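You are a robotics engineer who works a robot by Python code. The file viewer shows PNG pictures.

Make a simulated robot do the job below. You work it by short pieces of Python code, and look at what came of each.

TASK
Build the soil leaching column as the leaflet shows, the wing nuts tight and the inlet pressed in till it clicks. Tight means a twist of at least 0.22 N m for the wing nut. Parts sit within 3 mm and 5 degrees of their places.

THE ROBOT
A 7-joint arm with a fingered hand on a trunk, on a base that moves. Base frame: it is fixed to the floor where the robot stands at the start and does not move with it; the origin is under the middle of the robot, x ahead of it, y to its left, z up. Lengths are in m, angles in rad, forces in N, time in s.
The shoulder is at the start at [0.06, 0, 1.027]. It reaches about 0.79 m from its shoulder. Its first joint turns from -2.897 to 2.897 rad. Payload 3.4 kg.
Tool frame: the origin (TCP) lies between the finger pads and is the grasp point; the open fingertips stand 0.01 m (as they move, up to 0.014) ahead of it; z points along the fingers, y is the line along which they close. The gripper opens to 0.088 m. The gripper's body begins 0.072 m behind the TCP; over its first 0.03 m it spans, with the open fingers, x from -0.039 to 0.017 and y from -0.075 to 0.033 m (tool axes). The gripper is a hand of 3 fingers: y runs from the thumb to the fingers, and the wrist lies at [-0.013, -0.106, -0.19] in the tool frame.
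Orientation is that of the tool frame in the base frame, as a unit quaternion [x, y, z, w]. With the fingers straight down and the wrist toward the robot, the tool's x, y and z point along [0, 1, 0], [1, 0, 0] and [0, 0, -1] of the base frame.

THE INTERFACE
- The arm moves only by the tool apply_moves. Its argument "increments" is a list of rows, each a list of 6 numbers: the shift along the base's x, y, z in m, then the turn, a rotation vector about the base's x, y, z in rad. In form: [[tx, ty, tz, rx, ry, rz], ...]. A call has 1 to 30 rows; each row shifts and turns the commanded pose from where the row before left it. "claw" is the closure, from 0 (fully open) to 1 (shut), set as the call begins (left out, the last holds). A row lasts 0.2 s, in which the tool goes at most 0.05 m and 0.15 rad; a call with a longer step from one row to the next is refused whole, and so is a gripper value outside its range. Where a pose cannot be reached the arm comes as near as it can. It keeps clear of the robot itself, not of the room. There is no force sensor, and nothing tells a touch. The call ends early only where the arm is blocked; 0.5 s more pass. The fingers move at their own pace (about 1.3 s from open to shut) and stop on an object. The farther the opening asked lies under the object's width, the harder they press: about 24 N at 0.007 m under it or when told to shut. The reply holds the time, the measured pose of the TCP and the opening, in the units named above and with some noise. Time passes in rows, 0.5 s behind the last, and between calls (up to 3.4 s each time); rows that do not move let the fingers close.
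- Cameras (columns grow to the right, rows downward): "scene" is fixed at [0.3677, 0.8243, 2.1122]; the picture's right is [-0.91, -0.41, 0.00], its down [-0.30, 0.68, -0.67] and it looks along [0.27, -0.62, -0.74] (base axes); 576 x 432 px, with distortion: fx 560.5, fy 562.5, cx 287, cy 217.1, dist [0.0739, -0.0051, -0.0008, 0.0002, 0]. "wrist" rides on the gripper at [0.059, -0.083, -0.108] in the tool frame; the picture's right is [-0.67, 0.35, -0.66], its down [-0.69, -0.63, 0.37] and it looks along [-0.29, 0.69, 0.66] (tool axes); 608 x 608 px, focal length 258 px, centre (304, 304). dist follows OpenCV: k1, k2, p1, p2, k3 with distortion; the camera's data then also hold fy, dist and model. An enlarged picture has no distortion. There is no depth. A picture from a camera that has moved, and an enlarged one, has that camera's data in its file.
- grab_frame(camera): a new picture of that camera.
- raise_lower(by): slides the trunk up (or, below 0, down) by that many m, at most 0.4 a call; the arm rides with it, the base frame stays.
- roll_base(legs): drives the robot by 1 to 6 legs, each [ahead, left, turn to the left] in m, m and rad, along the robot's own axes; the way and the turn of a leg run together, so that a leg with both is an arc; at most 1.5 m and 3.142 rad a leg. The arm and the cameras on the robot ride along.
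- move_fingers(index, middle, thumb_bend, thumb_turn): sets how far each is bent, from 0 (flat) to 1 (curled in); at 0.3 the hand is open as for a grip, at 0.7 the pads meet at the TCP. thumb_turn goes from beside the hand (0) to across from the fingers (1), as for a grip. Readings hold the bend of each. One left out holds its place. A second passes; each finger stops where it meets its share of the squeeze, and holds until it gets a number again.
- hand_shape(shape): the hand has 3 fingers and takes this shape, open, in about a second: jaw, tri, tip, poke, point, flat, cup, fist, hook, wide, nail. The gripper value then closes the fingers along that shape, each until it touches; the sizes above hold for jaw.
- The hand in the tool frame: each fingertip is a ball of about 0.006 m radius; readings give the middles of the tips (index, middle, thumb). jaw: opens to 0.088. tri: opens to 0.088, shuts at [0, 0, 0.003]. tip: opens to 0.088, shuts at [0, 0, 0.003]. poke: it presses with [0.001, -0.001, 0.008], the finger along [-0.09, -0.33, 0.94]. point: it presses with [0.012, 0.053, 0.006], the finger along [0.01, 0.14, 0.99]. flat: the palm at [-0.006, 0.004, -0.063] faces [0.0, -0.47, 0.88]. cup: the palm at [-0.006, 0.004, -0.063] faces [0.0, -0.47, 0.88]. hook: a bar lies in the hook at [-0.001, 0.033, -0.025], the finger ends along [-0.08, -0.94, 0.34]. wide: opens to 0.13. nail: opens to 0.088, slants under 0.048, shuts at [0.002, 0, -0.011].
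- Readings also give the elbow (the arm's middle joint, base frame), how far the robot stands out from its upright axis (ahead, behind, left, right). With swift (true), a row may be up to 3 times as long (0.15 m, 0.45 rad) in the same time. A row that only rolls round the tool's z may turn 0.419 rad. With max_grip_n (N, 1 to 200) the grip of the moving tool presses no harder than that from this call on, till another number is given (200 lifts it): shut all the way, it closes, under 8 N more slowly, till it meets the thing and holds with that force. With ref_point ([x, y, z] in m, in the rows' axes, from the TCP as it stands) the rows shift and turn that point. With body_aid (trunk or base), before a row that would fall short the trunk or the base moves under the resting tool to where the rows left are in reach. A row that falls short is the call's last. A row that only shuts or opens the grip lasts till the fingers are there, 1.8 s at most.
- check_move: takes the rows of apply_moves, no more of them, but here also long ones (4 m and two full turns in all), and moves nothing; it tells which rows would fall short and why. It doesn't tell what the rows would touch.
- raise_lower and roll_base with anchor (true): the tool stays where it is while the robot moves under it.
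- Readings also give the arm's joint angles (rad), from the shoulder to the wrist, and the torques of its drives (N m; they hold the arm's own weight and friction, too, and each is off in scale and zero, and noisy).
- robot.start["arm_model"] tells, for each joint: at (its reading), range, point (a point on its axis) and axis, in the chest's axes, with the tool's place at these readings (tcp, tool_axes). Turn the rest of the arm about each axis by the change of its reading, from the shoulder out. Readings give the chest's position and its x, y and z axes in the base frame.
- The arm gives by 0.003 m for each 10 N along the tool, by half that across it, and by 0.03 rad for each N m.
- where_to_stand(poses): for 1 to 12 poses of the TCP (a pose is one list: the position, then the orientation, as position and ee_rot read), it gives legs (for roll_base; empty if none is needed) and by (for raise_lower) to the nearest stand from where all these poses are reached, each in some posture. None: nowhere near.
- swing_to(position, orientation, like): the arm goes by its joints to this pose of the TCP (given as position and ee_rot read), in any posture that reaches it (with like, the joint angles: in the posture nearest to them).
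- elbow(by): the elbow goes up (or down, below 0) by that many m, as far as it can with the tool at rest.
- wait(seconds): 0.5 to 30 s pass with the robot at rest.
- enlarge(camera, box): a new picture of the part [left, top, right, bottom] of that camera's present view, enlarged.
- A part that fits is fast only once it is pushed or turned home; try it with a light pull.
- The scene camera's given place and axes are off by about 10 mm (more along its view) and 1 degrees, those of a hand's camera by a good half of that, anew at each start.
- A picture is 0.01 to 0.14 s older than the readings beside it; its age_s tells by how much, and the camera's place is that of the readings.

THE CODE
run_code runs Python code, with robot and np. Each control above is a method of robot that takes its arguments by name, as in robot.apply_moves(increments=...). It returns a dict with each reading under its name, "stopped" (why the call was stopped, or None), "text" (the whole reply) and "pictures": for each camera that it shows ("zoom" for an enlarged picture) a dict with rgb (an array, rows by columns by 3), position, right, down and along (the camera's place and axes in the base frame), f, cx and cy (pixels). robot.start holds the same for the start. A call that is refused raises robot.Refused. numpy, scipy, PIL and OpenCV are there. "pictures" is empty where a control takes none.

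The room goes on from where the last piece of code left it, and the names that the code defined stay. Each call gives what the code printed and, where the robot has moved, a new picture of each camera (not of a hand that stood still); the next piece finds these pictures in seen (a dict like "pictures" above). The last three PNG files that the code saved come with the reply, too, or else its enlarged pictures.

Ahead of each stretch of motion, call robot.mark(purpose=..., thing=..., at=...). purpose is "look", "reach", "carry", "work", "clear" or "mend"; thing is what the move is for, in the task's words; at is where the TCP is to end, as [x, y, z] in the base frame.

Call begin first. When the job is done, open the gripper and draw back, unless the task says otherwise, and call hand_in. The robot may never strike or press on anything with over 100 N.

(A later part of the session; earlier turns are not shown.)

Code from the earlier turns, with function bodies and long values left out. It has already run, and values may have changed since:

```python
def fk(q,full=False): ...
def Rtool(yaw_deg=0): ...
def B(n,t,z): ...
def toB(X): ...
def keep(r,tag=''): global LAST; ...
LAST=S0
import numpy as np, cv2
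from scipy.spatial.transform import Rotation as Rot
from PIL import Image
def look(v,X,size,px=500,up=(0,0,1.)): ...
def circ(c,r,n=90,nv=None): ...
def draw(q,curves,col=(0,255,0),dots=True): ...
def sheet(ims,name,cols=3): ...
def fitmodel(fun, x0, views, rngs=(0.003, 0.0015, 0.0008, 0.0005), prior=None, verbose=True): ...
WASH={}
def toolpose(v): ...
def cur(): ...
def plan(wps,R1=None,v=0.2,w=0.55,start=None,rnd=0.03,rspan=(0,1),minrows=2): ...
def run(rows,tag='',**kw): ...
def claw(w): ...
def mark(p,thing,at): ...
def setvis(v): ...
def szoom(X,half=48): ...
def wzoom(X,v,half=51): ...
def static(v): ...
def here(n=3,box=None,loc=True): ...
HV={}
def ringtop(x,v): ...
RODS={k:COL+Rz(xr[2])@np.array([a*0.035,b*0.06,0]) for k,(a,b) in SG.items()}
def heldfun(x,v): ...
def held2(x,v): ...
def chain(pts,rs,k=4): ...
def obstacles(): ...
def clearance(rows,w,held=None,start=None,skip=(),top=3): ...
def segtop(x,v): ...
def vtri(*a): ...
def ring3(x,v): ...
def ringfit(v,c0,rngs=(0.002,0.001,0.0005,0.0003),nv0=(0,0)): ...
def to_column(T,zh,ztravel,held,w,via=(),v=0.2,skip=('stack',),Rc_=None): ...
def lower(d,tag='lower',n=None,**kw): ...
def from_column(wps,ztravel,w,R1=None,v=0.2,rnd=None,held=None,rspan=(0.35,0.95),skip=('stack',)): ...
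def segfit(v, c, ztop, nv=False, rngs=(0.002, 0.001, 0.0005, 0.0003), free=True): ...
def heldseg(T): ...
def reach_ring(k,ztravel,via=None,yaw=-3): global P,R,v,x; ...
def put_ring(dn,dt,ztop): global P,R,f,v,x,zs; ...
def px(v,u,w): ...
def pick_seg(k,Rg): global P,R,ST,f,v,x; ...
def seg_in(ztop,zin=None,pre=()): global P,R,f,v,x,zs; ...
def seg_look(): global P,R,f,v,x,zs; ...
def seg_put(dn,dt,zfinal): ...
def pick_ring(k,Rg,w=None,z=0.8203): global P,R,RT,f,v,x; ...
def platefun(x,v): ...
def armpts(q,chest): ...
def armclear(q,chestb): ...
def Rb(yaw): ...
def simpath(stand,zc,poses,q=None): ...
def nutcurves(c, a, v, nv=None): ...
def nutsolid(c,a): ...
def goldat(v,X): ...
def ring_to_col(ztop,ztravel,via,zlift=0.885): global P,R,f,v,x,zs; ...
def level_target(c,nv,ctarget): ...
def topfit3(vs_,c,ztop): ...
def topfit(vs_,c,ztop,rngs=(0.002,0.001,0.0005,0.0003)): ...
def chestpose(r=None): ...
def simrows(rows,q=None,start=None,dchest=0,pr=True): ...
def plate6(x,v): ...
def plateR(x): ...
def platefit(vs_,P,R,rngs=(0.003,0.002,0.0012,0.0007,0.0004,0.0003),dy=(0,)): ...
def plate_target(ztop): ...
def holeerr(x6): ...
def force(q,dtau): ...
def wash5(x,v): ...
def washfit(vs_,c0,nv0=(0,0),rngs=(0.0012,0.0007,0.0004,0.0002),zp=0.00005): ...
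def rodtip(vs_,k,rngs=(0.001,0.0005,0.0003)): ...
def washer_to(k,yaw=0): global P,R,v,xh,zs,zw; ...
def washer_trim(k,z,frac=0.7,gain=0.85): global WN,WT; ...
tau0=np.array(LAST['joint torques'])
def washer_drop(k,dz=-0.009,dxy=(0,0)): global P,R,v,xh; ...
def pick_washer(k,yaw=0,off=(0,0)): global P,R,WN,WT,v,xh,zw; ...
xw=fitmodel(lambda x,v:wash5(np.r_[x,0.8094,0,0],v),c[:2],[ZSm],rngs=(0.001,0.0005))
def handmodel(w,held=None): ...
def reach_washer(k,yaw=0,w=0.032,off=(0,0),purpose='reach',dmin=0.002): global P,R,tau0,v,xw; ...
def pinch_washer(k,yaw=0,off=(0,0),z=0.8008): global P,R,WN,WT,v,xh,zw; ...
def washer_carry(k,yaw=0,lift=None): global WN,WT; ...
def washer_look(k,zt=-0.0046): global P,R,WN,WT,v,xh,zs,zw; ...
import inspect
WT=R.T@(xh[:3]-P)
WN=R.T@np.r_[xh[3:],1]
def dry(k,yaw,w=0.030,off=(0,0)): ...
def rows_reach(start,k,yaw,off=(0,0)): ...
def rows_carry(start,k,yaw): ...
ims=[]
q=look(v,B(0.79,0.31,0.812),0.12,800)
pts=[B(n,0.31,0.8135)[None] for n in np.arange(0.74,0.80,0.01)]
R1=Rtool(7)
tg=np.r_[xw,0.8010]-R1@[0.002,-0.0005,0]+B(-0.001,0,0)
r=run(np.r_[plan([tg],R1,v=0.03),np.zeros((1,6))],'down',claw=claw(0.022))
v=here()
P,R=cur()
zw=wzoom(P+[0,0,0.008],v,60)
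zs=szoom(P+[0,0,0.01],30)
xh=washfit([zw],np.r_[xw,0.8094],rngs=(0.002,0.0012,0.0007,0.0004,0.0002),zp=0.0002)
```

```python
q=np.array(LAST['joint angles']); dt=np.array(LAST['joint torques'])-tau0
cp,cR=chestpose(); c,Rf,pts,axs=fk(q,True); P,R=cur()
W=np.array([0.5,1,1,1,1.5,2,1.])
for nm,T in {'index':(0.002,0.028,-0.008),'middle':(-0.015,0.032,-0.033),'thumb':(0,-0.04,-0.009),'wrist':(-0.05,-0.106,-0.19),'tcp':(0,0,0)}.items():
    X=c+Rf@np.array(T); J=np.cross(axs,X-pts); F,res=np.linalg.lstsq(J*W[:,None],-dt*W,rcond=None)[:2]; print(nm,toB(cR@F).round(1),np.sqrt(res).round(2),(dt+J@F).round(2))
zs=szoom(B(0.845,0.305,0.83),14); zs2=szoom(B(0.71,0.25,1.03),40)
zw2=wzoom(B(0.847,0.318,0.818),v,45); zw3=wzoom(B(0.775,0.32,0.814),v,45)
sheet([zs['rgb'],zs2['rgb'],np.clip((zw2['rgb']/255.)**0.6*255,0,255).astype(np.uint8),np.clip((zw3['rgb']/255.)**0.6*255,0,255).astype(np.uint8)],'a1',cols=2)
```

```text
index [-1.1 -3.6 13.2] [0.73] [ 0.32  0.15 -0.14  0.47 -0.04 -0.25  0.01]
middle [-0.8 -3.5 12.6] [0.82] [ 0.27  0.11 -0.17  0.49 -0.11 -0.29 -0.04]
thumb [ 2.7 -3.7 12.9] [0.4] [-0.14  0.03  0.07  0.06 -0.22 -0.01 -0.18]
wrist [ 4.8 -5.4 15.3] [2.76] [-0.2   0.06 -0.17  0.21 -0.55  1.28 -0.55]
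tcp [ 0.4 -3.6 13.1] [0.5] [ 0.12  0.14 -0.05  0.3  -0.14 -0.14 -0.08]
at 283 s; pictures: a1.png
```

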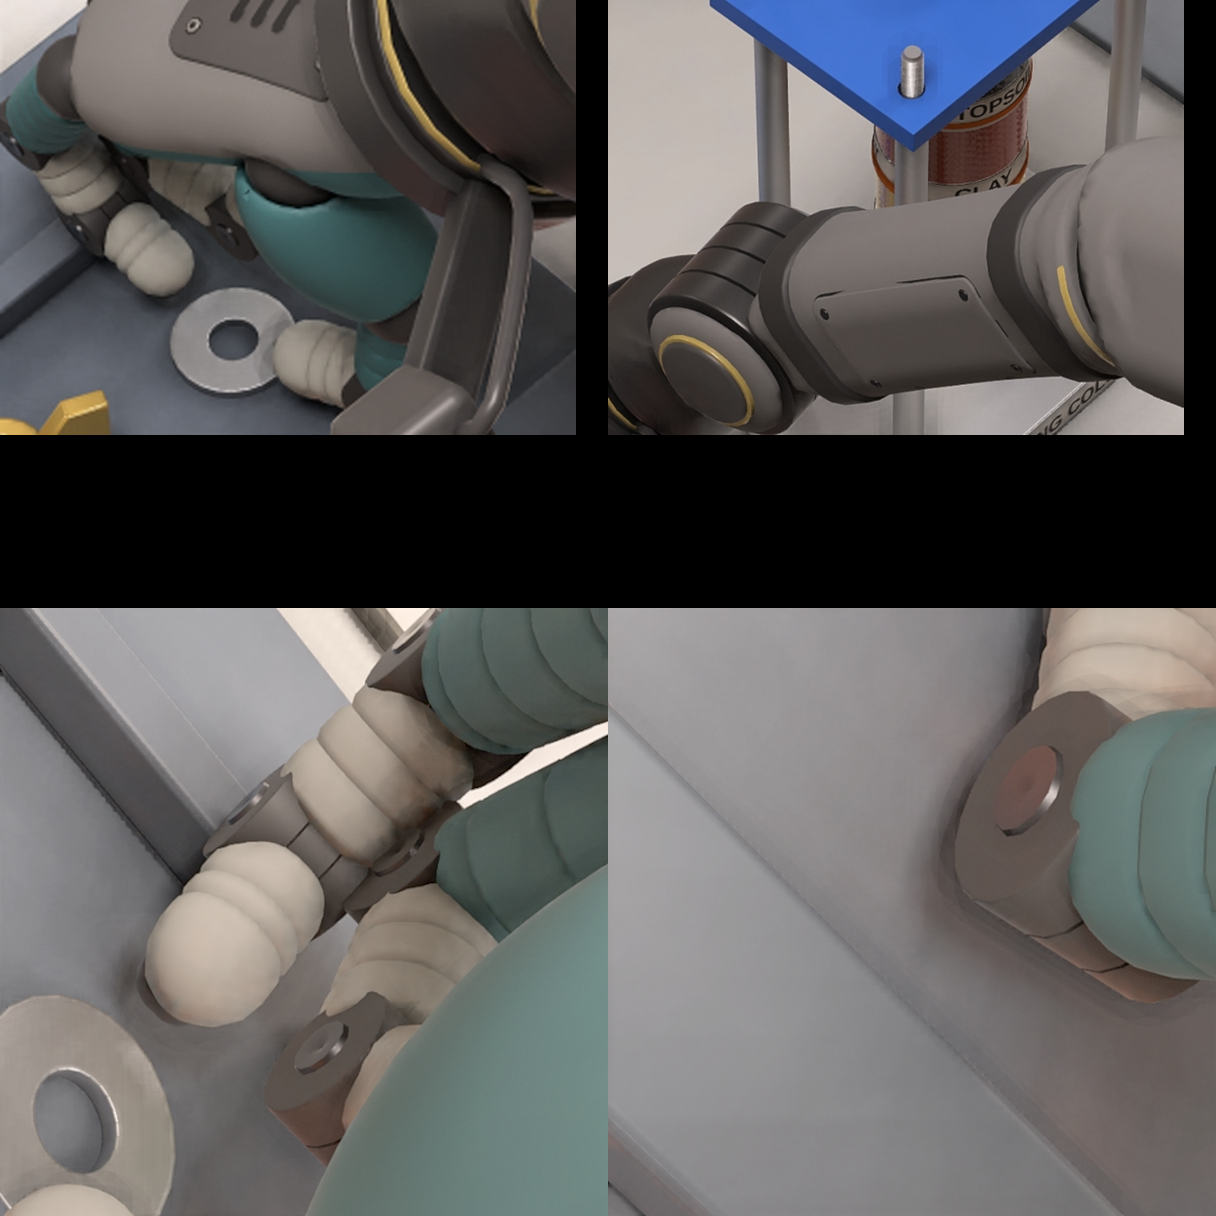

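```python
def backtool(m,uv,z):
    Pm,Rm=toolpose(m)[:2]; q=look(m,Pm+Rm@[0.002,0,-0.007],0.05,400,up=Rm@[0,0,-1.])
    d=q['R']@np.array([(uv[0]-q['cx'])/q['f'],(uv[1]-q['cy'])/q['f'],1]); o=Rm.T@(q['o']-Pm); d=Rm.T@d
    return (o+d*(z-o[2])/d[2])*1000
for k,(i,t,w,zw_) in {'v175':((143,117),(263,247),(196,212),-0.005),'v178':((143,117),(265,245),(207,207),-0.006),'v179':((143,117),(263,245),(207,218),-0.0046),'v184':((138,117),(263,250),(200,212),-0.0057)}.items():
    if k in HV: m=HV[k]; print(k,backtool(m,i,-0.0115).round(1),backtool(m,t,-0.0115).round(1),backtool(m,w,zw_).round(1))
# dry run
st=cur(); hole=np.r_[xw,0.8076]
Rd=Rot.from_rotvec(B(0,1,0)*np.radians(4)).as_matrix()@Rtool(-10); print(toB(Rd@[0,1,0]))
TI=np.array([0.005,0.041,0.003]); Pd=hole+[0,0,0.006]-Rd@TI; print(toB(Pd))
rw=plan([st[0]+B(-0.011,0,0.022),Pd+[0,0,0.008],Pd+B(-0.015,0.003,0)],Rd,v=0.06); q1,s1=simrows(rw); clearance(rw,0.03,top=6)
W2=B(0.803,0.325,0.8093)
for y in (-50,-60,-70):
    R1=Rtool(y); tg=np.r_[W2[:2],0.803]-R1@[0.0005,0,0]
    rw=plan([tg+[0,0,0.025],tg],R1,v=0.08,start=s1,rspan=(0,0.7)); q2,s2=simrows(rw,q1,s1); clearance([[0,0,-0.0001,0,0,0]],0.026,start=s2,top=5)
    for yc in (y,-20,0):
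        rw=rows_carry(s2,'FL',yc); simrows(rw,q2,s2)
```

```text
v178 [  2.2  12.7 -11.5] [  2.2 -13.6 -11.5] [ 1.4 -0.7 -6. ]
v179 [  2.2  12.7 -11.5] [  2.3 -13.5 -11.5] [ 1.7 -1.2 -4.6]
v184 [  2.8  13.1 -11.5] [  2.8 -14.1 -11.5] [ 2.5 -0.7 -5.7]
[ 0.9824 -0.1736 -0.0687]
[0.7766 0.324  0.8195]
sim: q [-2.44 -0.21 -2.57  2.22 -0.64  0.2   0.58] err 6.7 forearm (0.038, 'NL', 0) elbow [0.432 0.345 1.22 ] min|q6| 0.16 min q4 2.01
clear: [('inlet', 2, 'middle', 0), ('bar0', 2, 'index', 0), ('bar1', 3, 'index', 0), ('bar2', 5, 'index', 0), ('inlet2', 5, 'middle', 0), ('bar3', 7, 'index', 0)] rows 8
sim: q [-2.67 -0.46 -2.57  2.   -1.31  0.75  1.89] err 5.8 forearm (0.09, 'NL', 0) elbow [0.492 0.336 1.192] min|q6| 0.21 min q4 2.0
clear: [('inlet', 3, 'index', 0), ('inlet2', 8, 'index', 0), ('n1w0', 19, 'thumb', 0), ('n1w1', 23, 'thumb', 0), ('bar0', 25, 'index', 0)] rows 1
sim: q [-2.29 -0.11 -2.51  1.49 -0.5   1.06  0.76] err 0.0 forearm (0.133, 'NL', 0) elbow [0.41  0.354 1.227] min|q6| 0.76 min q4 1.45
sim: q [-2.17 -0.08 -2.55  1.52 -0.01  0.91 -0.06] err 0.0 forearm (0.126, 'NL', 3) elbow [0.4   0.355 1.229] min|q6| 0.66 min q4 1.49
sim: q [-2.05 -0.15 -2.48  1.45  0.22  1.   -0.54] err 0.0 forearm (0.113, 'NL', 4) elbow [0.406 0.335 1.224] min|q6| 0.54 min q4 1.42
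sim: q [-2.72 -0.51 -2.57  1.93 -1.24  0.89  1.99] err 5.7 forearm (0.09, 'NL', 0) elbow [0.503 0.337 1.185] min|q6| 0.21 min q4 1.93
clear: [('inlet', 7, 'index', 0), ('inlet2', 12, 'index', 0), ('n1w0', 15, 'thumb', 0), ('n1w1', 19, 'thumb', 0), ('n1', 24, 'thumb', 0)] rows 1
sim: q [-2.36 -0.16 -2.51  1.44 -0.62  1.18  0.99] err 0.0 forearm (0.139, 'NL', 0) elbow [0.42  0.349 1.224] min|q6| 0.9 min q4 1.4
sim: q [-2.18 -0.08 -2.57  1.52 -0.01  0.91 -0.06] err 0.1 forearm (0.135, 'NL', 4) elbow [0.4   0.355 1.229] min|q6| 0.71 min q4 1.49
sim: q [-2.09 -0.15 -2.54  1.45  0.24  1.   -0.55] err 0.0 forearm (0.12, 'NL', 6) elbow [0.407 0.336 1.225] min|q6| 0.58 min q4 1.41
sim: q [-2.75 -0.56 -2.57  1.86 -1.18  1.03  2.08] err 5.6 forearm (0.09, 'NL', 0) elbow [0.515 0.338 1.176] min|q6| 0.21 min q4 1.85
clear: [('n1w0', 11, 'thumb', 0), ('inlet', 13, 'index', 0), ('n1w1', 15, 'thumb', 0), ('inlet2', 18, 'index', 0), ('n1', 18, 'thumb', 0)] rows 1
sim: q [-2.42 -0.23 -2.5   1.37 -0.73  1.32  1.19] err 0.0 forearm (0.141, 'NL', 0) elbow [0.434 0.343 1.219] min|q6| 1.04 min q4 1.32
sim: q [-2.18 -0.08 -2.57  1.52 -0.01  0.91 -0.06] err 0.1 forearm (0.141, 'NL', 0) elbow [0.4   0.355 1.229] min|q6| 0.74 min q4 1.49
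sim: q [-2.12 -0.14 -2.57  1.45  0.24  1.   -0.56] err 0.0 forearm (0.127, 'NL', 7) elbow [0.407 0.337 1.225] min|q6| 0.61 min q4 1.41
at 283 s; pictures: none, as the robot has not moved
```

```python
print(robot.start['arm_model'])
for yw,pt in ((-10,4),(-10,0),(-25,3),(-35,3),(0,3),(-25,0)):
    Rd=Rot.from_rotvec(Rtool(yw)@[1,0,0]*np.radians(pt)).as_matrix()@Rtool(yw); Pd=hole+[0,0,0.006]-Rd@TI
    rw=plan([st[0]+B(-0.011,0,0.024),Pd+[0,0,0.012],Pd,Pd+B(-0.015,0.003,0)],Rd,v=0.05,rnd=0.005,rspan=(0.15,0.7)); print(yw,pt,toB(Rd@[0,1,0]).round(2)); q1,s1=simrows(rw)
    print(robot.check_move(increments=rw.tolist())['text'][:300])
```

```text
{'at': [-0.20228, -0.08988, -0.03124, 1.37916, -0.11188, 1.21545, 0.17453], 'range': [[-2.86234, 2.86234], [-1.46608, 2.05949], [-2.56563, 2.56563], [0.03491, 2.56563], [-2.86234, 2.86234], [-2.00713, 2.00713], [-3.00197, 3.00197]], 'point': [[0.0604, -0.0005, -0.1532], [0.0605, -0.0006, 0.0003], [0.0537, -0.0021, 0.0781], [0.0713, 0.0003, 0.2627], [0.1561, 0.0148, 0.3232], [0.3561, 0.0491, 0.3818], [0.3982, 0.0491, 0.3259]], 'axis': [[-0.0005, 0.0006, -1.0], [-0.2009, 0.9796, 0.0007], [-0.0875, -0.0186, 0.996], [-0.1703, 0.9854, 0.0035], [0.9469, 0.1626, 0.2775], [-0.1388, 0.9849, -0.1037], [0.6014, 0.0006, -0.7989]], 'slides': [False, False, False, False, False, False, False], 'tcp': [0.4619, 0.0619, 0.192], 'tool_axes': [[-0.0001, 1.0, 0.0007], [1.0, 0.0001, -0.0005], [-0.0005, 0.0007, -1.0]]}
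-10 4 [ 0.98 -0.17 -0.07]
sim: q [-2.42 -0.21 -2.55  2.22 -0.59  0.2   0.53] err 7.1 forearm (0.036, 'NL', 0) elbow [0.432 0.343 1.22 ] min|q6| 0.16 min q4 2.01
every row is in reach
fingertips at the last pose, as now bent (base frame): [[0.841, 0.07, 0.823], [0.822, 0.069, 0.853], [0.811, 0.086, 0.825]]
-10 0 [ 0.98 -0.17  0.  ]
sim: q [-2.42 -0.19 -2.57  2.28 -1.09  0.11  1.04] err 42.6 forearm (0.036, 'NL', 0) elbow [0.428 0.346 1.221] min|q6| 0.11 min q4 2.01
every row is in reach
fingertips at the last pose, as now bent (base frame): [[0.84, 0.07, 0.821], [0.819, 0.07, 0.85], [0.81, 0.086, 0.821]]
-25 3 [ 0.91 -0.42 -0.05]
sim: q [-2.54 -0.22 -2.56  2.23 -1.11  0.35  1.35] err 21.0 forearm (0.036, 'NL', 0) elbow [0.436 0.352 1.22 ] min|q6| 0.16 min q4 2.01
every row is in reach
fingertips at the last pose, as now bent (base frame): [[0.844, 0.076, 0.822], [0.825, 0.08, 0.852], [0.819, 0.099, 0.824]]
-35 3 [ 0.82 -0.57 -0.05]
sim: q [-2.62 -0.25 -2.56  2.19 -1.15  0.51  1.58] err 35.6 forearm (0.036, 'NL', 0) elbow [0.445 0.354 1.217] min|q6| 0.16 min q4 2.01
every row is in reach
fingertips at the last pose, as now bent (base frame): [[0.847, 0.079, 0.822], [0.828, 0.086, 0.852], [0.826, 0.106, 0.824]]
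0 3 [ 1.    0.   -0.05]
sim: q [-2.08 -0.29 -2.26  2.21 -0.41  0.18  0.1 ] err 0.0 forearm (0.036, 'NL', 0) elbow [0.426 0.312 1.214] min|q6| 0.16 min q4 2.01
every row is in reach
fingertips at the last pose, as now bent (base frame): [[0.84, 0.066, 0.822], [0.82, 0.062, 0.852], [0.807, 0.076, 0.824]]
-25 0 [ 0.91 -0.42  0.  ]
sim: q [-2.55 -0.21 -2.57  2.27 -1.35  0.34  1.6 ] err 36.9 forearm (0.036, 'NL', 0) elbow [0.435 0.354 1.22 ] min|q6| 0.15 min q4 2.01
every row is in reach
fingertips at the last pose, as now bent (base frame): [[0.843, 0.076, 0.821], [0.823, 0.081, 0.85], [0.818, 0.099, 0.821]]
at 283 s; pictures: scene, wrist
```

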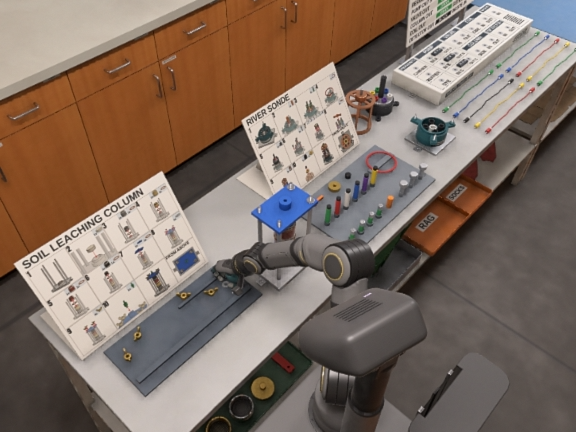

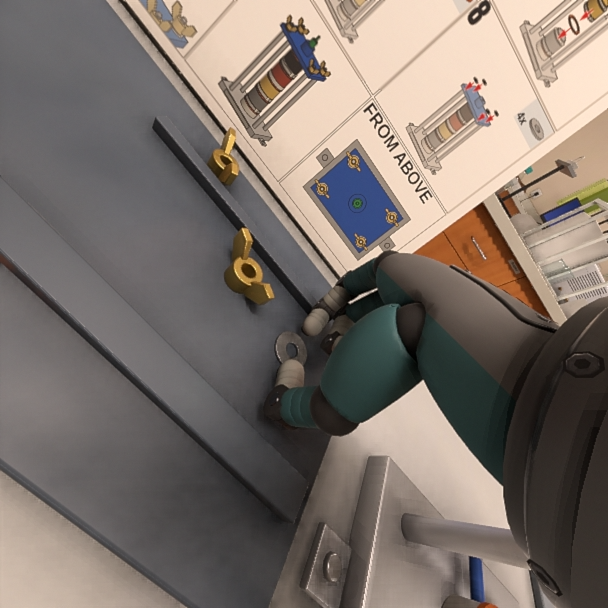

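```python
Rd=Rot.from_rotvec(Rtool(0)@[1,0,0]*np.radians(5)).as_matrix()@Rtool(0); Pd=hole+[0,0,0.006]-Rd@TI
mark('mend','washer',Pd)
r=run([np.r_[B(-0.002,0,0.014),0,0,0],np.r_[B(-0.010,0,0.016),0,0,0]],'lift')
P,R=cur(); rw=plan([B(*(toB(Pd)+[0.008,0,0.018])),Pd+[0,0,0.009]],Rd,v=0.05,rnd=0.01); simrows(rw)
r=run(np.r_[rw,np.zeros((1,6))],'over hole',claw=claw(0.07)); print(r['fingertips']); tau0=np.array(r['joint torques'])
v=here(); P,R=cur(); tips=np.array(r['fingertips'])@R.T+P; print(toB(tips))
xw=fitmodel(lambda x,v:wash5(np.r_[x,0.8092,0,0],v),xw,[v],rngs=(0.0015,0.001,0.0005)); print(toB(np.r_[xw,0]))
zw=wzoom(tips[0],v,60); zs=szoom(tips[0],20)
sheet([draw(look(a,tips[0]-[0,0,0.005],0.06,500),[tips[:1],circ(np.r_[xw,0.8092],0.0043,16)]) for a in (zw,zs)],'a1')
```

```text
lift stop: None t 284.0 TCPb [0.8047 0.3197 0.8287] rot(deg) [ 0.25 -0.04  7.03] w 0.0223 q [-2.061, -0.463, -2.208, 2.042, -0.463, 0.225, -0.023]
sim: q [-2.09 -0.33 -2.25  2.11 -0.42  0.29  0.11] err 0.0 forearm (0.039, 'NL', 0) elbow [0.434 0.306 1.209] min|q6| 0.23 min q4 2.05
over hole stop: None t 285.7 TCPb [0.778  0.3169 0.8287] rot(deg) [0.18 5.12 0.15] w 0.0705 q [-2.089, -0.346, -2.248, 2.1, -0.428, 0.298, 0.106]
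[[0.0003, 0.0402, 0.0032], [-0.008, -0.0033, -0.0393], [0.0003, -0.0419, 0.0022]]
loc: lms 40 edge pts 33 med 0.37 dev mm [-1.4398  0.1239 -0.2905] mrad [ 0.0506  0.6803 -0.123 ]
vision TCPb [0.7783 0.3169 0.8299] rot [0.03 5.15 0.1 ] reading-vision mm [-0.3439 -0.0427 -1.161 ]
torques [-0.23, 6.17, 0.63, -5.52, -0.06, -0.39, 0.08] chest [0.2981 0.3861 0.9697]
[[0.8181 0.3173 0.8231]
 [0.7786 0.3089 0.8693]
 [0.7364 0.3171 0.8314]]
  fit n 190 inl 0.95 med mm 0.019
[0.8178 0.3218 0.    ]
at 286 s; pictures: scene, wrist, a1.png
```

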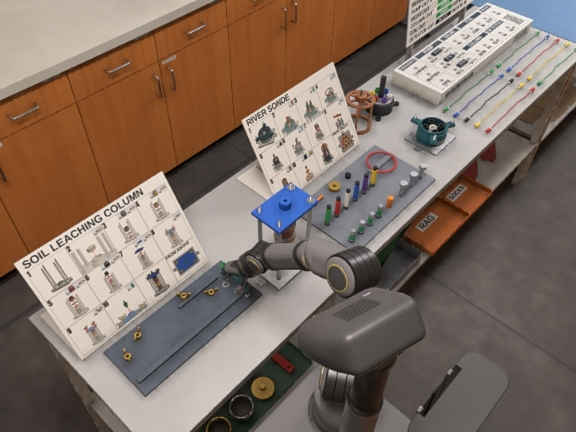

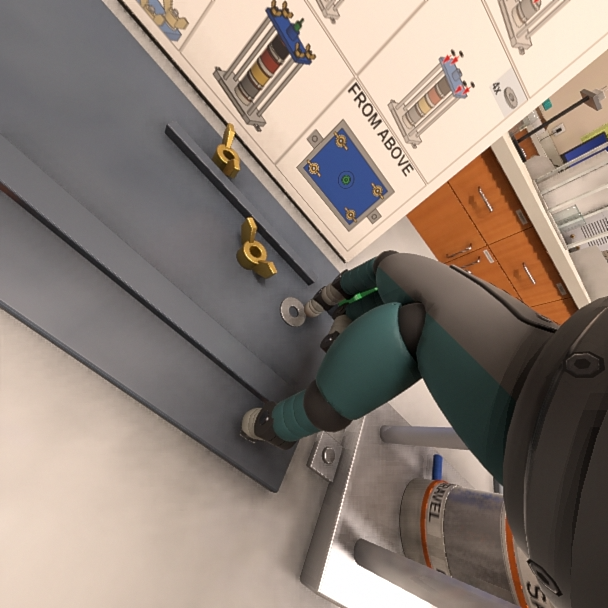

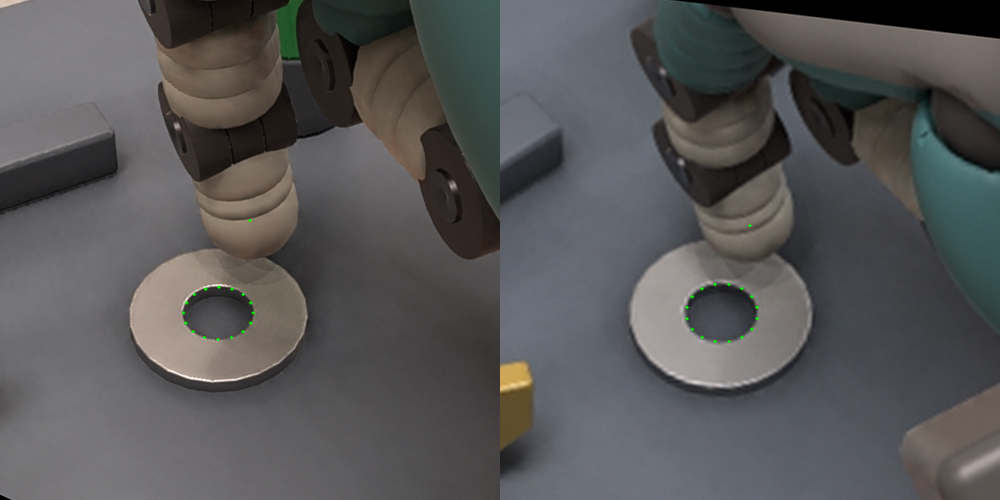

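```python
mark('work','washer',P+B(-0.015,0.007,-0.01))
rw=[(-0.0004,0.003,-0.003),(-0.0004,0.0015,-0.003),(0,0,-0.003),(0,0,-0.0022),(-0.002,0.0004,0),(-0.004,0.0008,0),(-0.004,0.0008,0),(-0.004,0.0008,0),(-0.002,0.0004,0),(0,0,0),(0,0,0.005),(0,0,0.010)]
r=run([np.r_[B(*x),0,0,0] for x in rw],'slide')
v=here(); P,R=cur()
xw=fitmodel(lambda x,v:wash5(np.r_[x,0.8092,0,0],v),W2[:2],[v],rngs=(0.003,0.002,0.0015,0.001,0.0005)); print(toB(np.r_[xw,0]))
sheet([draw(look(v,np.r_[xw,0.81],0.09,500),[circ(np.r_[xw,0.8092],0.0043,16)])],'a1')
```

```text
slide stop: None t 288.5 TCPb [0.7601 0.3243 0.8341] rot(deg) [ 0.13  4.86 -0.01] w 0.071 q [-1.97, -0.274, -2.131, 2.182, -0.365, 0.278, 0.075]
loc: lms 40 edge pts 36 med 0.35 dev mm [0.9239 0.9204 0.6984] mrad [-0.5773 -1.046  -0.4289]
vision TCPb [0.7605 0.325  0.8342] rot [-0.02  4.96  0.01] reading-vision mm [-0.4158 -0.6988 -0.0537]
torques [0.83, 5.35, 0.82, -5.63, 0.06, -0.36, -0.01] chest [0.2981 0.3861 0.9696]
  fit n 190 inl 0.95 med mm 0.03
[0.8027 0.3242 0.    ]
at 289 s; pictures: scene, wrist, a1.png
```

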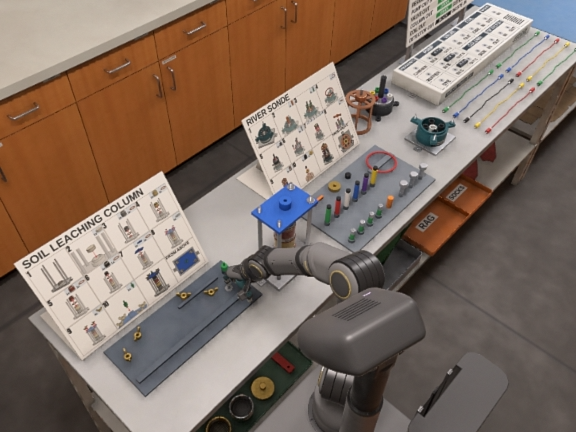

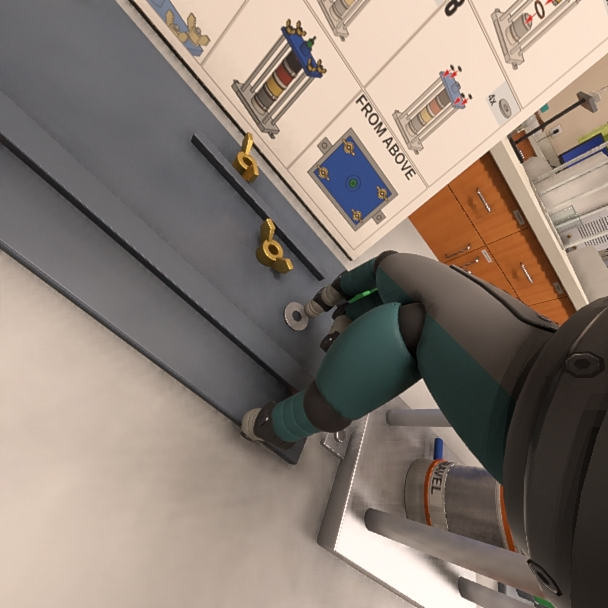

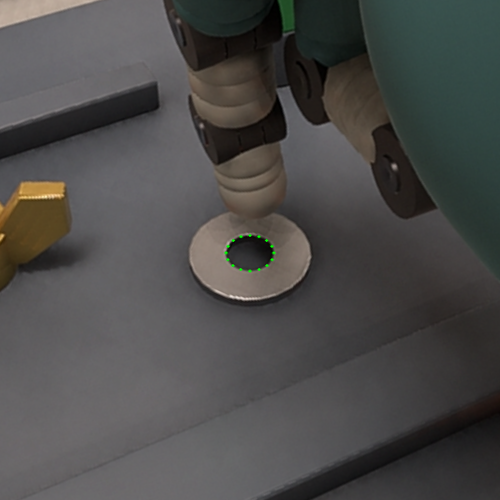

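```python
WASH['wa1'][:2]=xw
XO=np.array([0.0006,-0.0006,0]); YW=-63; R1=Rtool(YW); tg=np.r_[xw,0.820]-R1@XO
rw=plan([B(*(toB(tg)+[-0.008,0,0.014])),tg],R1,v=0.04,w=0.6,rnd=0.01,rspan=(0,0.9)); simrows(rw); clearance(rw,0.028,top=5); c=robot.check_move(increments=rw.tolist())['text']; print(c)
if c.startswith('every'):
    mark('reach','washer',np.r_[tg[:2],0.803])
    r=run(np.r_[rw,np.zeros((1,6))],'hover',claw=claw(0.028)); print(r['fingertips']); tau0=np.array(r['joint torques'])
    v=here(); P,R=cur()
    xw=fitmodel(lambda x,v:wash5(np.r_[x,0.8092,0,0],v),xw,[v],rngs=(0.0015,0.001,0.0005)); print(toB(np.r_[xw,0]))
    Image.fromarray(v['rgb'][::2,::2]).save('a1.png')
```

```text
sim: q [-2.72 -0.47 -2.57  1.91 -1.16  0.94  1.96] err 3.1 forearm (0.068, 'NL', 0) elbow [0.497 0.342 1.189] min|q6| 0.26 min q4 1.91
clear: [('inlet', 14, 'index', 12), ('inlet2', 15, 'index', 12), ('n1w0', 15, 'thumb', 12), ('n1w1', 19, 'thumb', 12), ('n1', 26, 'thumb', 12)] rows 13
every row is in reach
fingertips at the last pose, as now bent (base frame): [[0.869, 0.018, 0.817], [0.855, 0.061, 0.859], [0.857, 0.101, 0.818]]
hover stop: None t 291.5 TCPb [0.8034 0.3223 0.8211] rot(deg) [  0.     0.   -62.72] w 0.0285 q [-2.449, -0.597, -2.229, 1.909, -1.337, 1.086, 2.009]
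[[0.0007, 0.019, -0.0108], [-0.008, -0.0033, -0.0393], [0.0013, -0.0214, -0.0119]]
loc: lms 91 edge pts 65 med 0.58 dev mm [0.6894 1.2017 0.6791] mrad [-0.9032  0.0756 -0.8943]
vision TCPb [0.8036 0.3233 0.8208] rot [ -0.14   0.14 -62.77] reading-vision mm [-0.1228 -1.0309  0.2955]
torques [0.79, 8.71, 1.64, -4.7, -0.35, 0.1, 0.08] chest [0.2983 0.3861 0.9695]
  fit n 161 inl 0.92 med mm 0.039
[0.8026 0.3242 0.    ]
at 292 s; pictures: scene, wrist, a1.png
```

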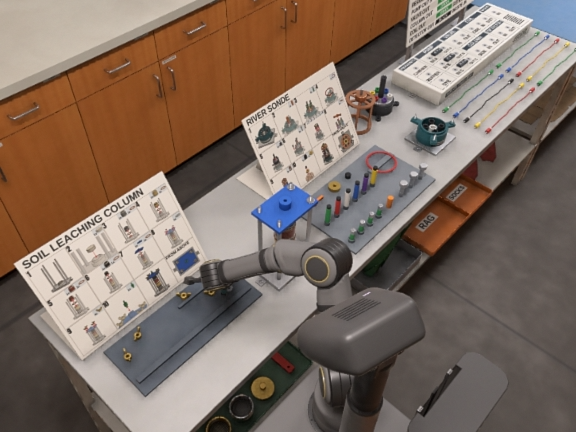

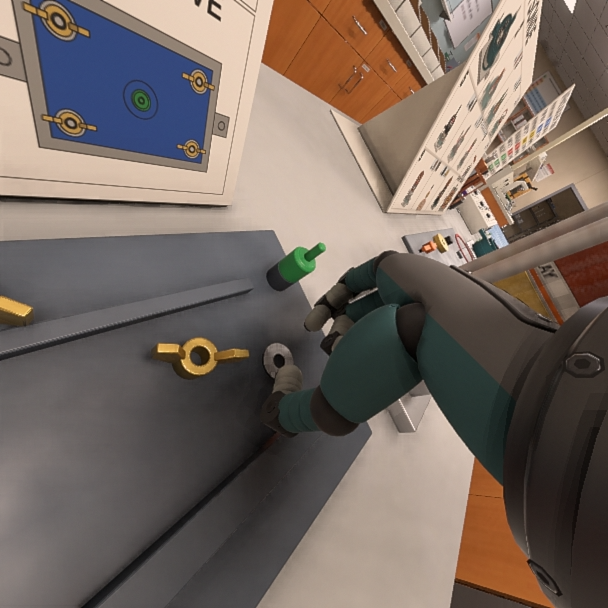

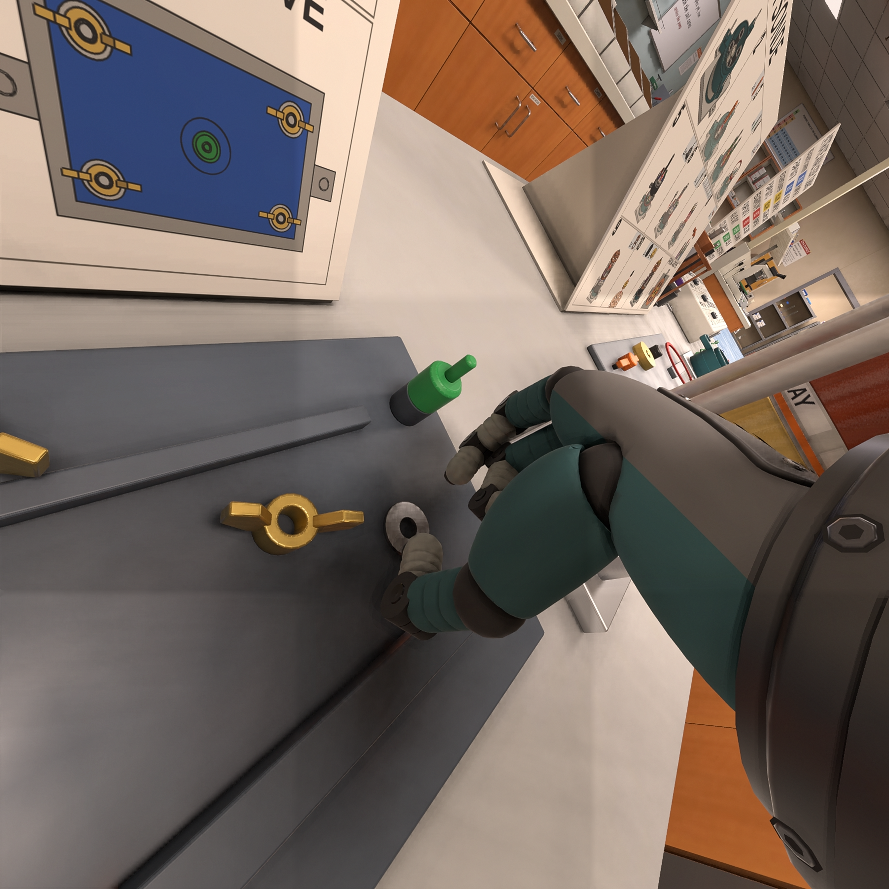

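```python
V_m63=v
tg=np.r_[xw,0.8006]-R1@XO
r=run(np.r_[plan([tg],R1,v=0.04),np.zeros((1,6))],'down'); print('F',force(r['joint angles'],np.array(r['joint torques'])-tau0))
r=run([[0]*6]*5,'close',claw=1.0,max_grip_n=5); print(r['fingertips'])
def held_look(c0=None,loc=False):
    # washer in the tool frame, from one enlarged hand picture
    global v,P,R,xh,WT,WN,zw
    v=here(); P,R=cur(); zw=wzoom(P+R@[0,0,-0.006],v,40)
    nv=R@WN; xh=washfit([zw],P+R@WT if c0 is None else c0,nv[:2]/nv[2],rngs=(0.002,0.0012,0.0007,0.0004,0.0002),zp=0.0003)
    WT=R.T@(xh[:3]-P); WN=R.T@np.r_[xh[3:],1]; print('washer',toB(xh[:3]),'in tool mm',(WT*1000).round(2),'normal',WN.round(3),'w',LAST['width'])
    return look(zw,P+R@[0.002,0,-0.007],0.04,600,up=R@[0,0,-1.])['rgb']
WN=np.array([0,0,-1.]); HL=[held_look(np.r_[xw,0.8092])]; sheet(HL,'a1')
```

```text
down stop: None t 292.9 TCPb [0.8    0.3228 0.802 ] rot(deg) [ -0.04  -0.27 -63.29] w 0.029 q [-2.386, -0.712, -2.138, 1.923, -1.463, 1.157, 2.084]
F [ 1.8921 -2.1861  6.616 ]
close stop: None t 294.4 TCPb [0.7999 0.3225 0.8018] rot(deg) [  0.03  -0.17 -63.29] w 0.0176 q [-2.384, -0.712, -2.138, 1.923, -1.461, 1.157, 2.084]
[[0.0026, 0.014, -0.0117], [-0.0085, -0.0037, -0.0434], [0.0019, -0.0152, -0.012]]
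loc: lms 75 edge pts 61 med 0.79 dev mm [ 0.3296 -0.409  -0.6886] mrad [ 1.7189 -0.5396  0.7633]
vision TCPb [0.8017 0.3237 0.8022] rot [ -0.08  -0.1  -63.23] reading-vision mm [-1.8451 -1.1435 -0.4163]
torques [-0.13, 7.28, 1.62, -2.4, 0.06, -0.36, 0.02] chest [0.2979 0.3861 0.9691]
  fit n 177 inl 0.93 med mm 0.037
washer [0.803  0.3236 0.8091] in tool mm [ 1.08  0.61 -6.84] normal [ 0.006  0.008 -1.   ] w 0.0176
at 294 s; pictures: scene, wrist, a1.png
```

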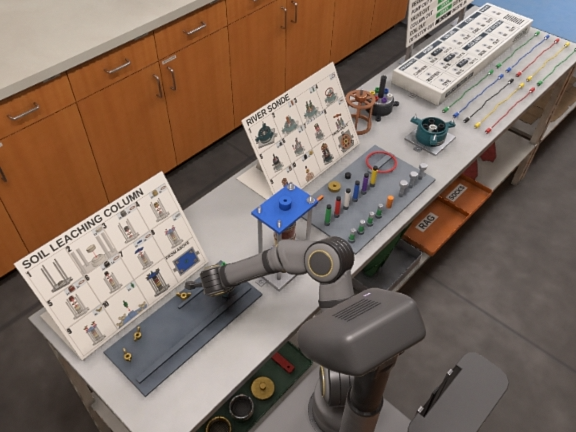

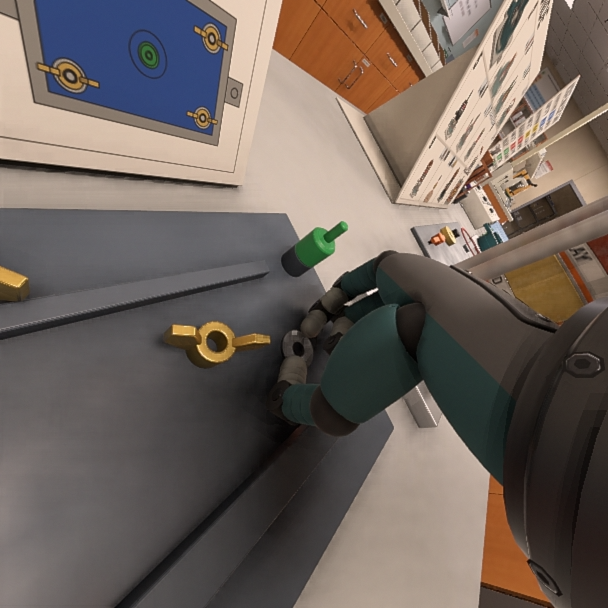

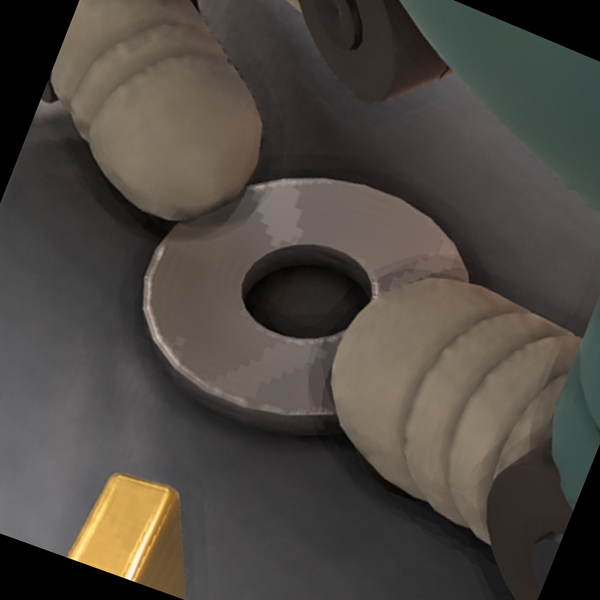

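```python
r=run([[0]*6]*6,'squeeze',claw=1.0,max_grip_n=9); print(r['fingertips'],r['bend'])
HL.append(held_look()); sheet(HL,'a1')
```

```text
squeeze stop: None t 295.7 TCPb [0.8    0.3224 0.8021] rot(deg) [  0.03  -0.17 -63.29] w 0.017 q [-2.384, -0.712, -2.138, 1.923, -1.461, 1.157, 2.082]
[[0.0022, 0.0129, -0.0111], [-0.0066, -0.0026, -0.0492], [0.0019, -0.0152, -0.012]] [0.72, 1.0, 0.5, 1.0]
loc: lms 75 edge pts 60 med 0.69 dev mm [ 0.2984 -0.4024 -0.7323] mrad [ 1.702  -0.3966  0.6154]
vision TCPb [0.8017 0.3235 0.8025] rot [ -0.09  -0.1  -63.23] reading-vision mm [-1.7166 -1.0965 -0.3839]
torques [-0.4, 6.78, 1.6, -2.43, 0.13, -0.37, 0.0] chest [0.2978 0.3861 0.9691]
  fit n 177 inl 0.9 med mm 0.038
washer [0.8029 0.3237 0.8091] in tool mm [ 1.1   0.4  -6.62] normal [ 0.004  0.005 -1.   ] w 0.017
at 296 s; pictures: scene, wrist, a1.png
```

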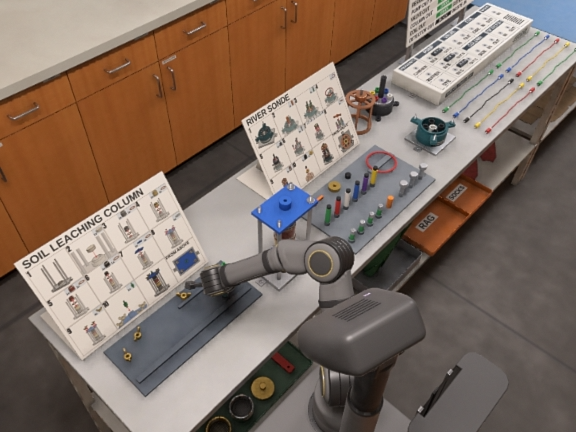

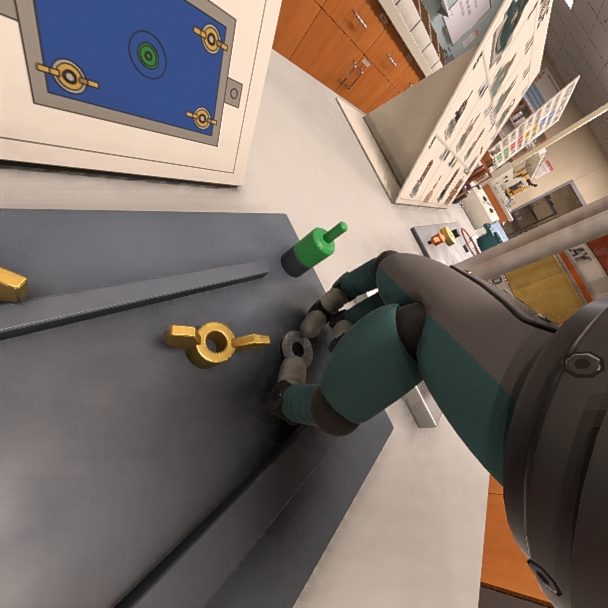

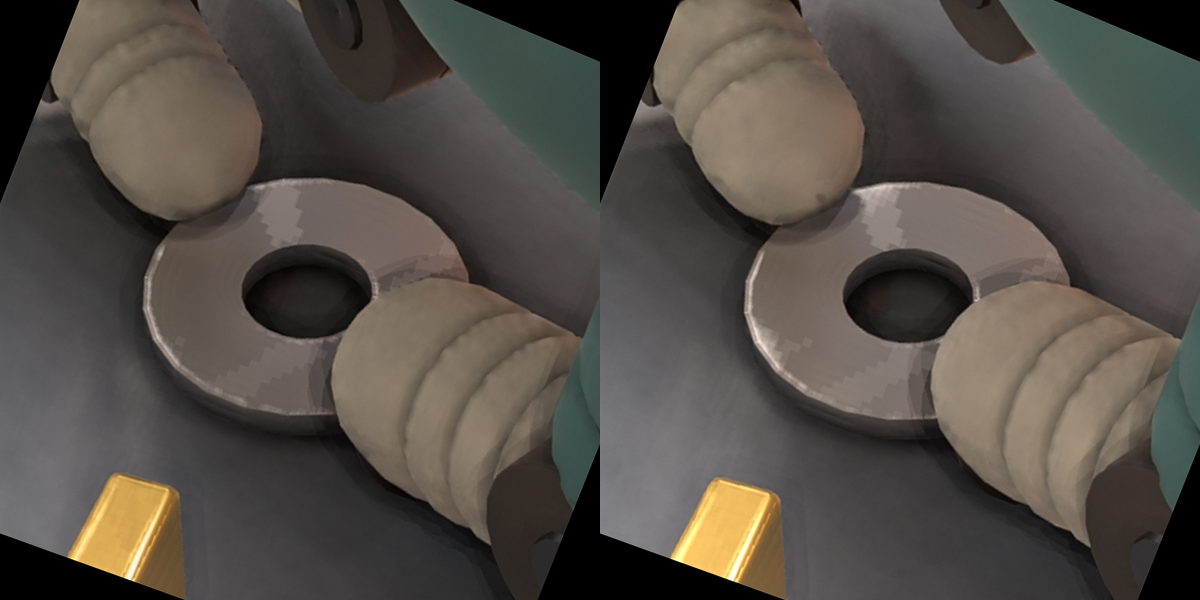

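```python
mark('carry','washer',RODS['FL']+[0,0,1.045])
r=run([[0,0,0.002,0,0,0],[0,0,0.003,0,0,0],[0,0,0.003,0,0,0],[0]*6],'lift',claw=1.0,max_grip_n=4); print(r['fingertips'],r['bend'])
HL=HL[-1:]; HL.append(held_look()); sheet(HL,'a1')
```

```text
lift stop: None t 296.7 TCPb [0.8002 0.3222 0.8085] rot(deg) [ -0.07  -0.1  -63.29] w 0.0158 q [-2.375, -0.698, -2.124, 1.922, -1.445, 1.162, 2.066]
[[0.0026, 0.0126, -0.0102], [-0.0076, -0.003, -0.0471], [0.0019, -0.0144, -0.0116]] [0.72, 0.99, 0.5, 1.0]
loc: lms 86 edge pts 56 med 0.45 dev mm [ 0.5078 -0.3641 -0.2207] mrad [ 0.9301 -0.4206  0.052 ]
vision TCPb [0.8015 0.3241 0.8083] rot [ -0.14   0.06 -63.15] reading-vision mm [-1.312  -1.9503  0.2326]
torques [0.62, 9.62, 2.05, -4.63, -0.24, 0.1, 0.0] chest [0.2983 0.3861 0.9691]
  fit n 165 inl 0.93 med mm 0.04
washer [0.8026 0.3243 0.814 ] in tool mm [ 0.99  0.32 -5.78] normal [ 0.083  0.018 -1.   ] w 0.0158
at 297 s; pictures: scene, wrist, a1.png
```

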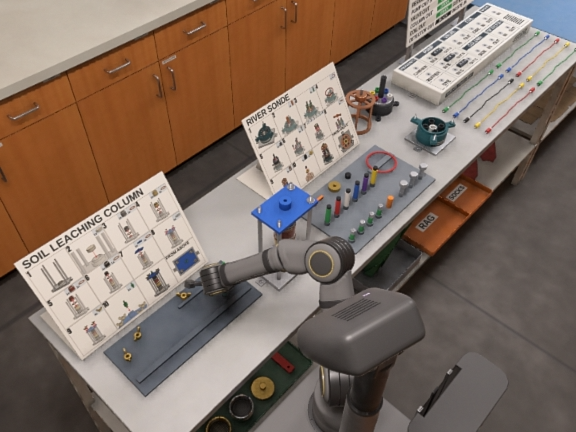

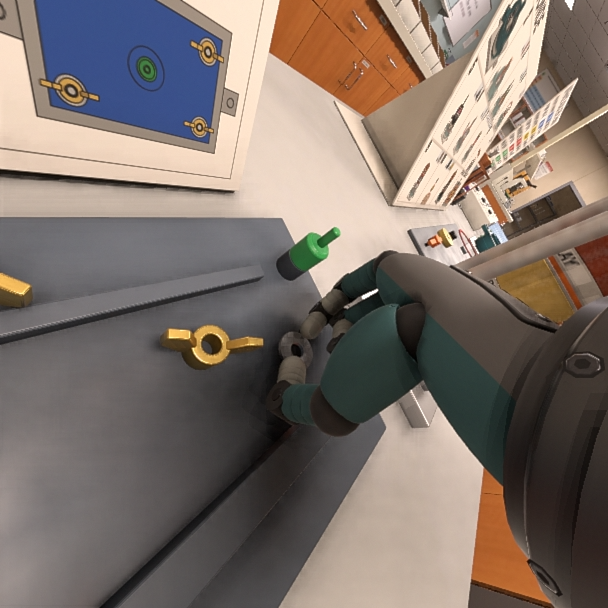

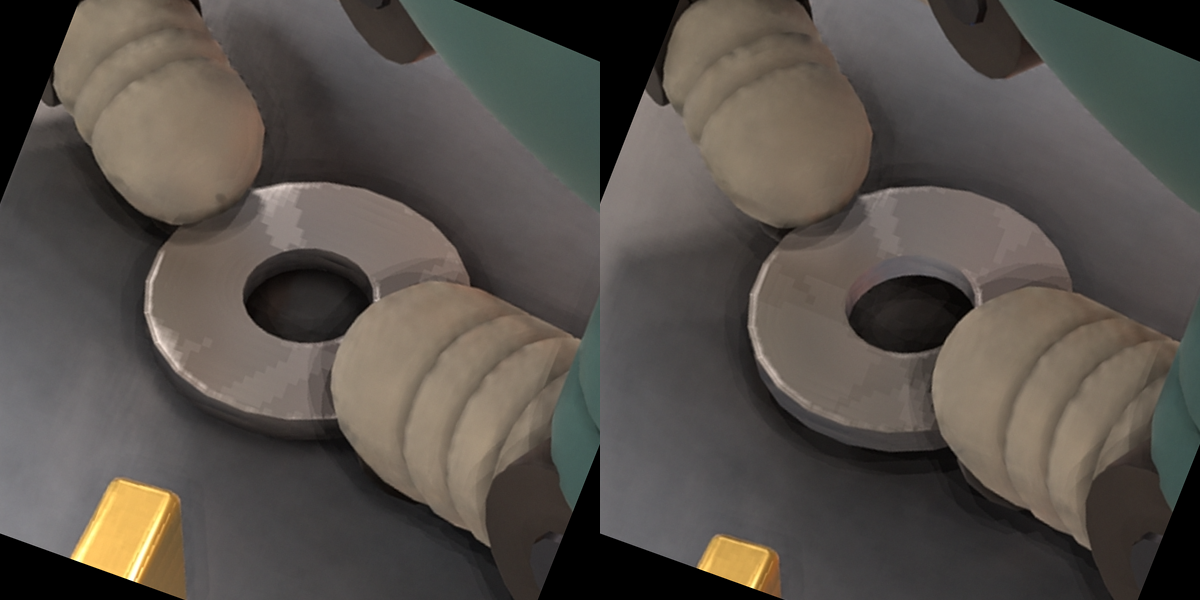

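```python
r=keep(robot.wait(seconds=3.0),'wait'); print(LAST['fingertips'],LAST['bend'])
HL=HL[-1:]; HL.append(held_look()); sheet(HL,'a1')
```

```text
wait stop: None t 299.7 TCPb [0.8002 0.3222 0.8084] rot(deg) [ -0.07  -0.1  -63.29] w 0.0158 q [-2.375, -0.698, -2.124, 1.922, -1.445, 1.162, 2.066]
[[0.0026, 0.0126, -0.0102], [-0.0076, -0.003, -0.0471], [0.0019, -0.0144, -0.0116]] [0.72, 0.99, 0.5, 1.0]
loc: lms 86 edge pts 57 med 0.44 dev mm [ 0.4768 -0.4326 -0.2511] mrad [ 0.9585 -0.4403  0.1404]
vision TCPb [0.8016 0.3242 0.8082] rot [ -0.12   0.07 -63.18] reading-vision mm [-1.3467 -1.9601  0.2059]
torques [0.28, 9.24, 1.95, -4.34, -0.3, 0.06, 0.05] chest [0.2983 0.3861 0.9691]
  fit n 162 inl 0.94 med mm 0.04
washer [0.8026 0.3243 0.814 ] in tool mm [ 0.99  0.31 -5.78] normal [ 0.082  0.015 -1.   ] w 0.0158
at 300 s; pictures: scene, wrist, a1.png
```

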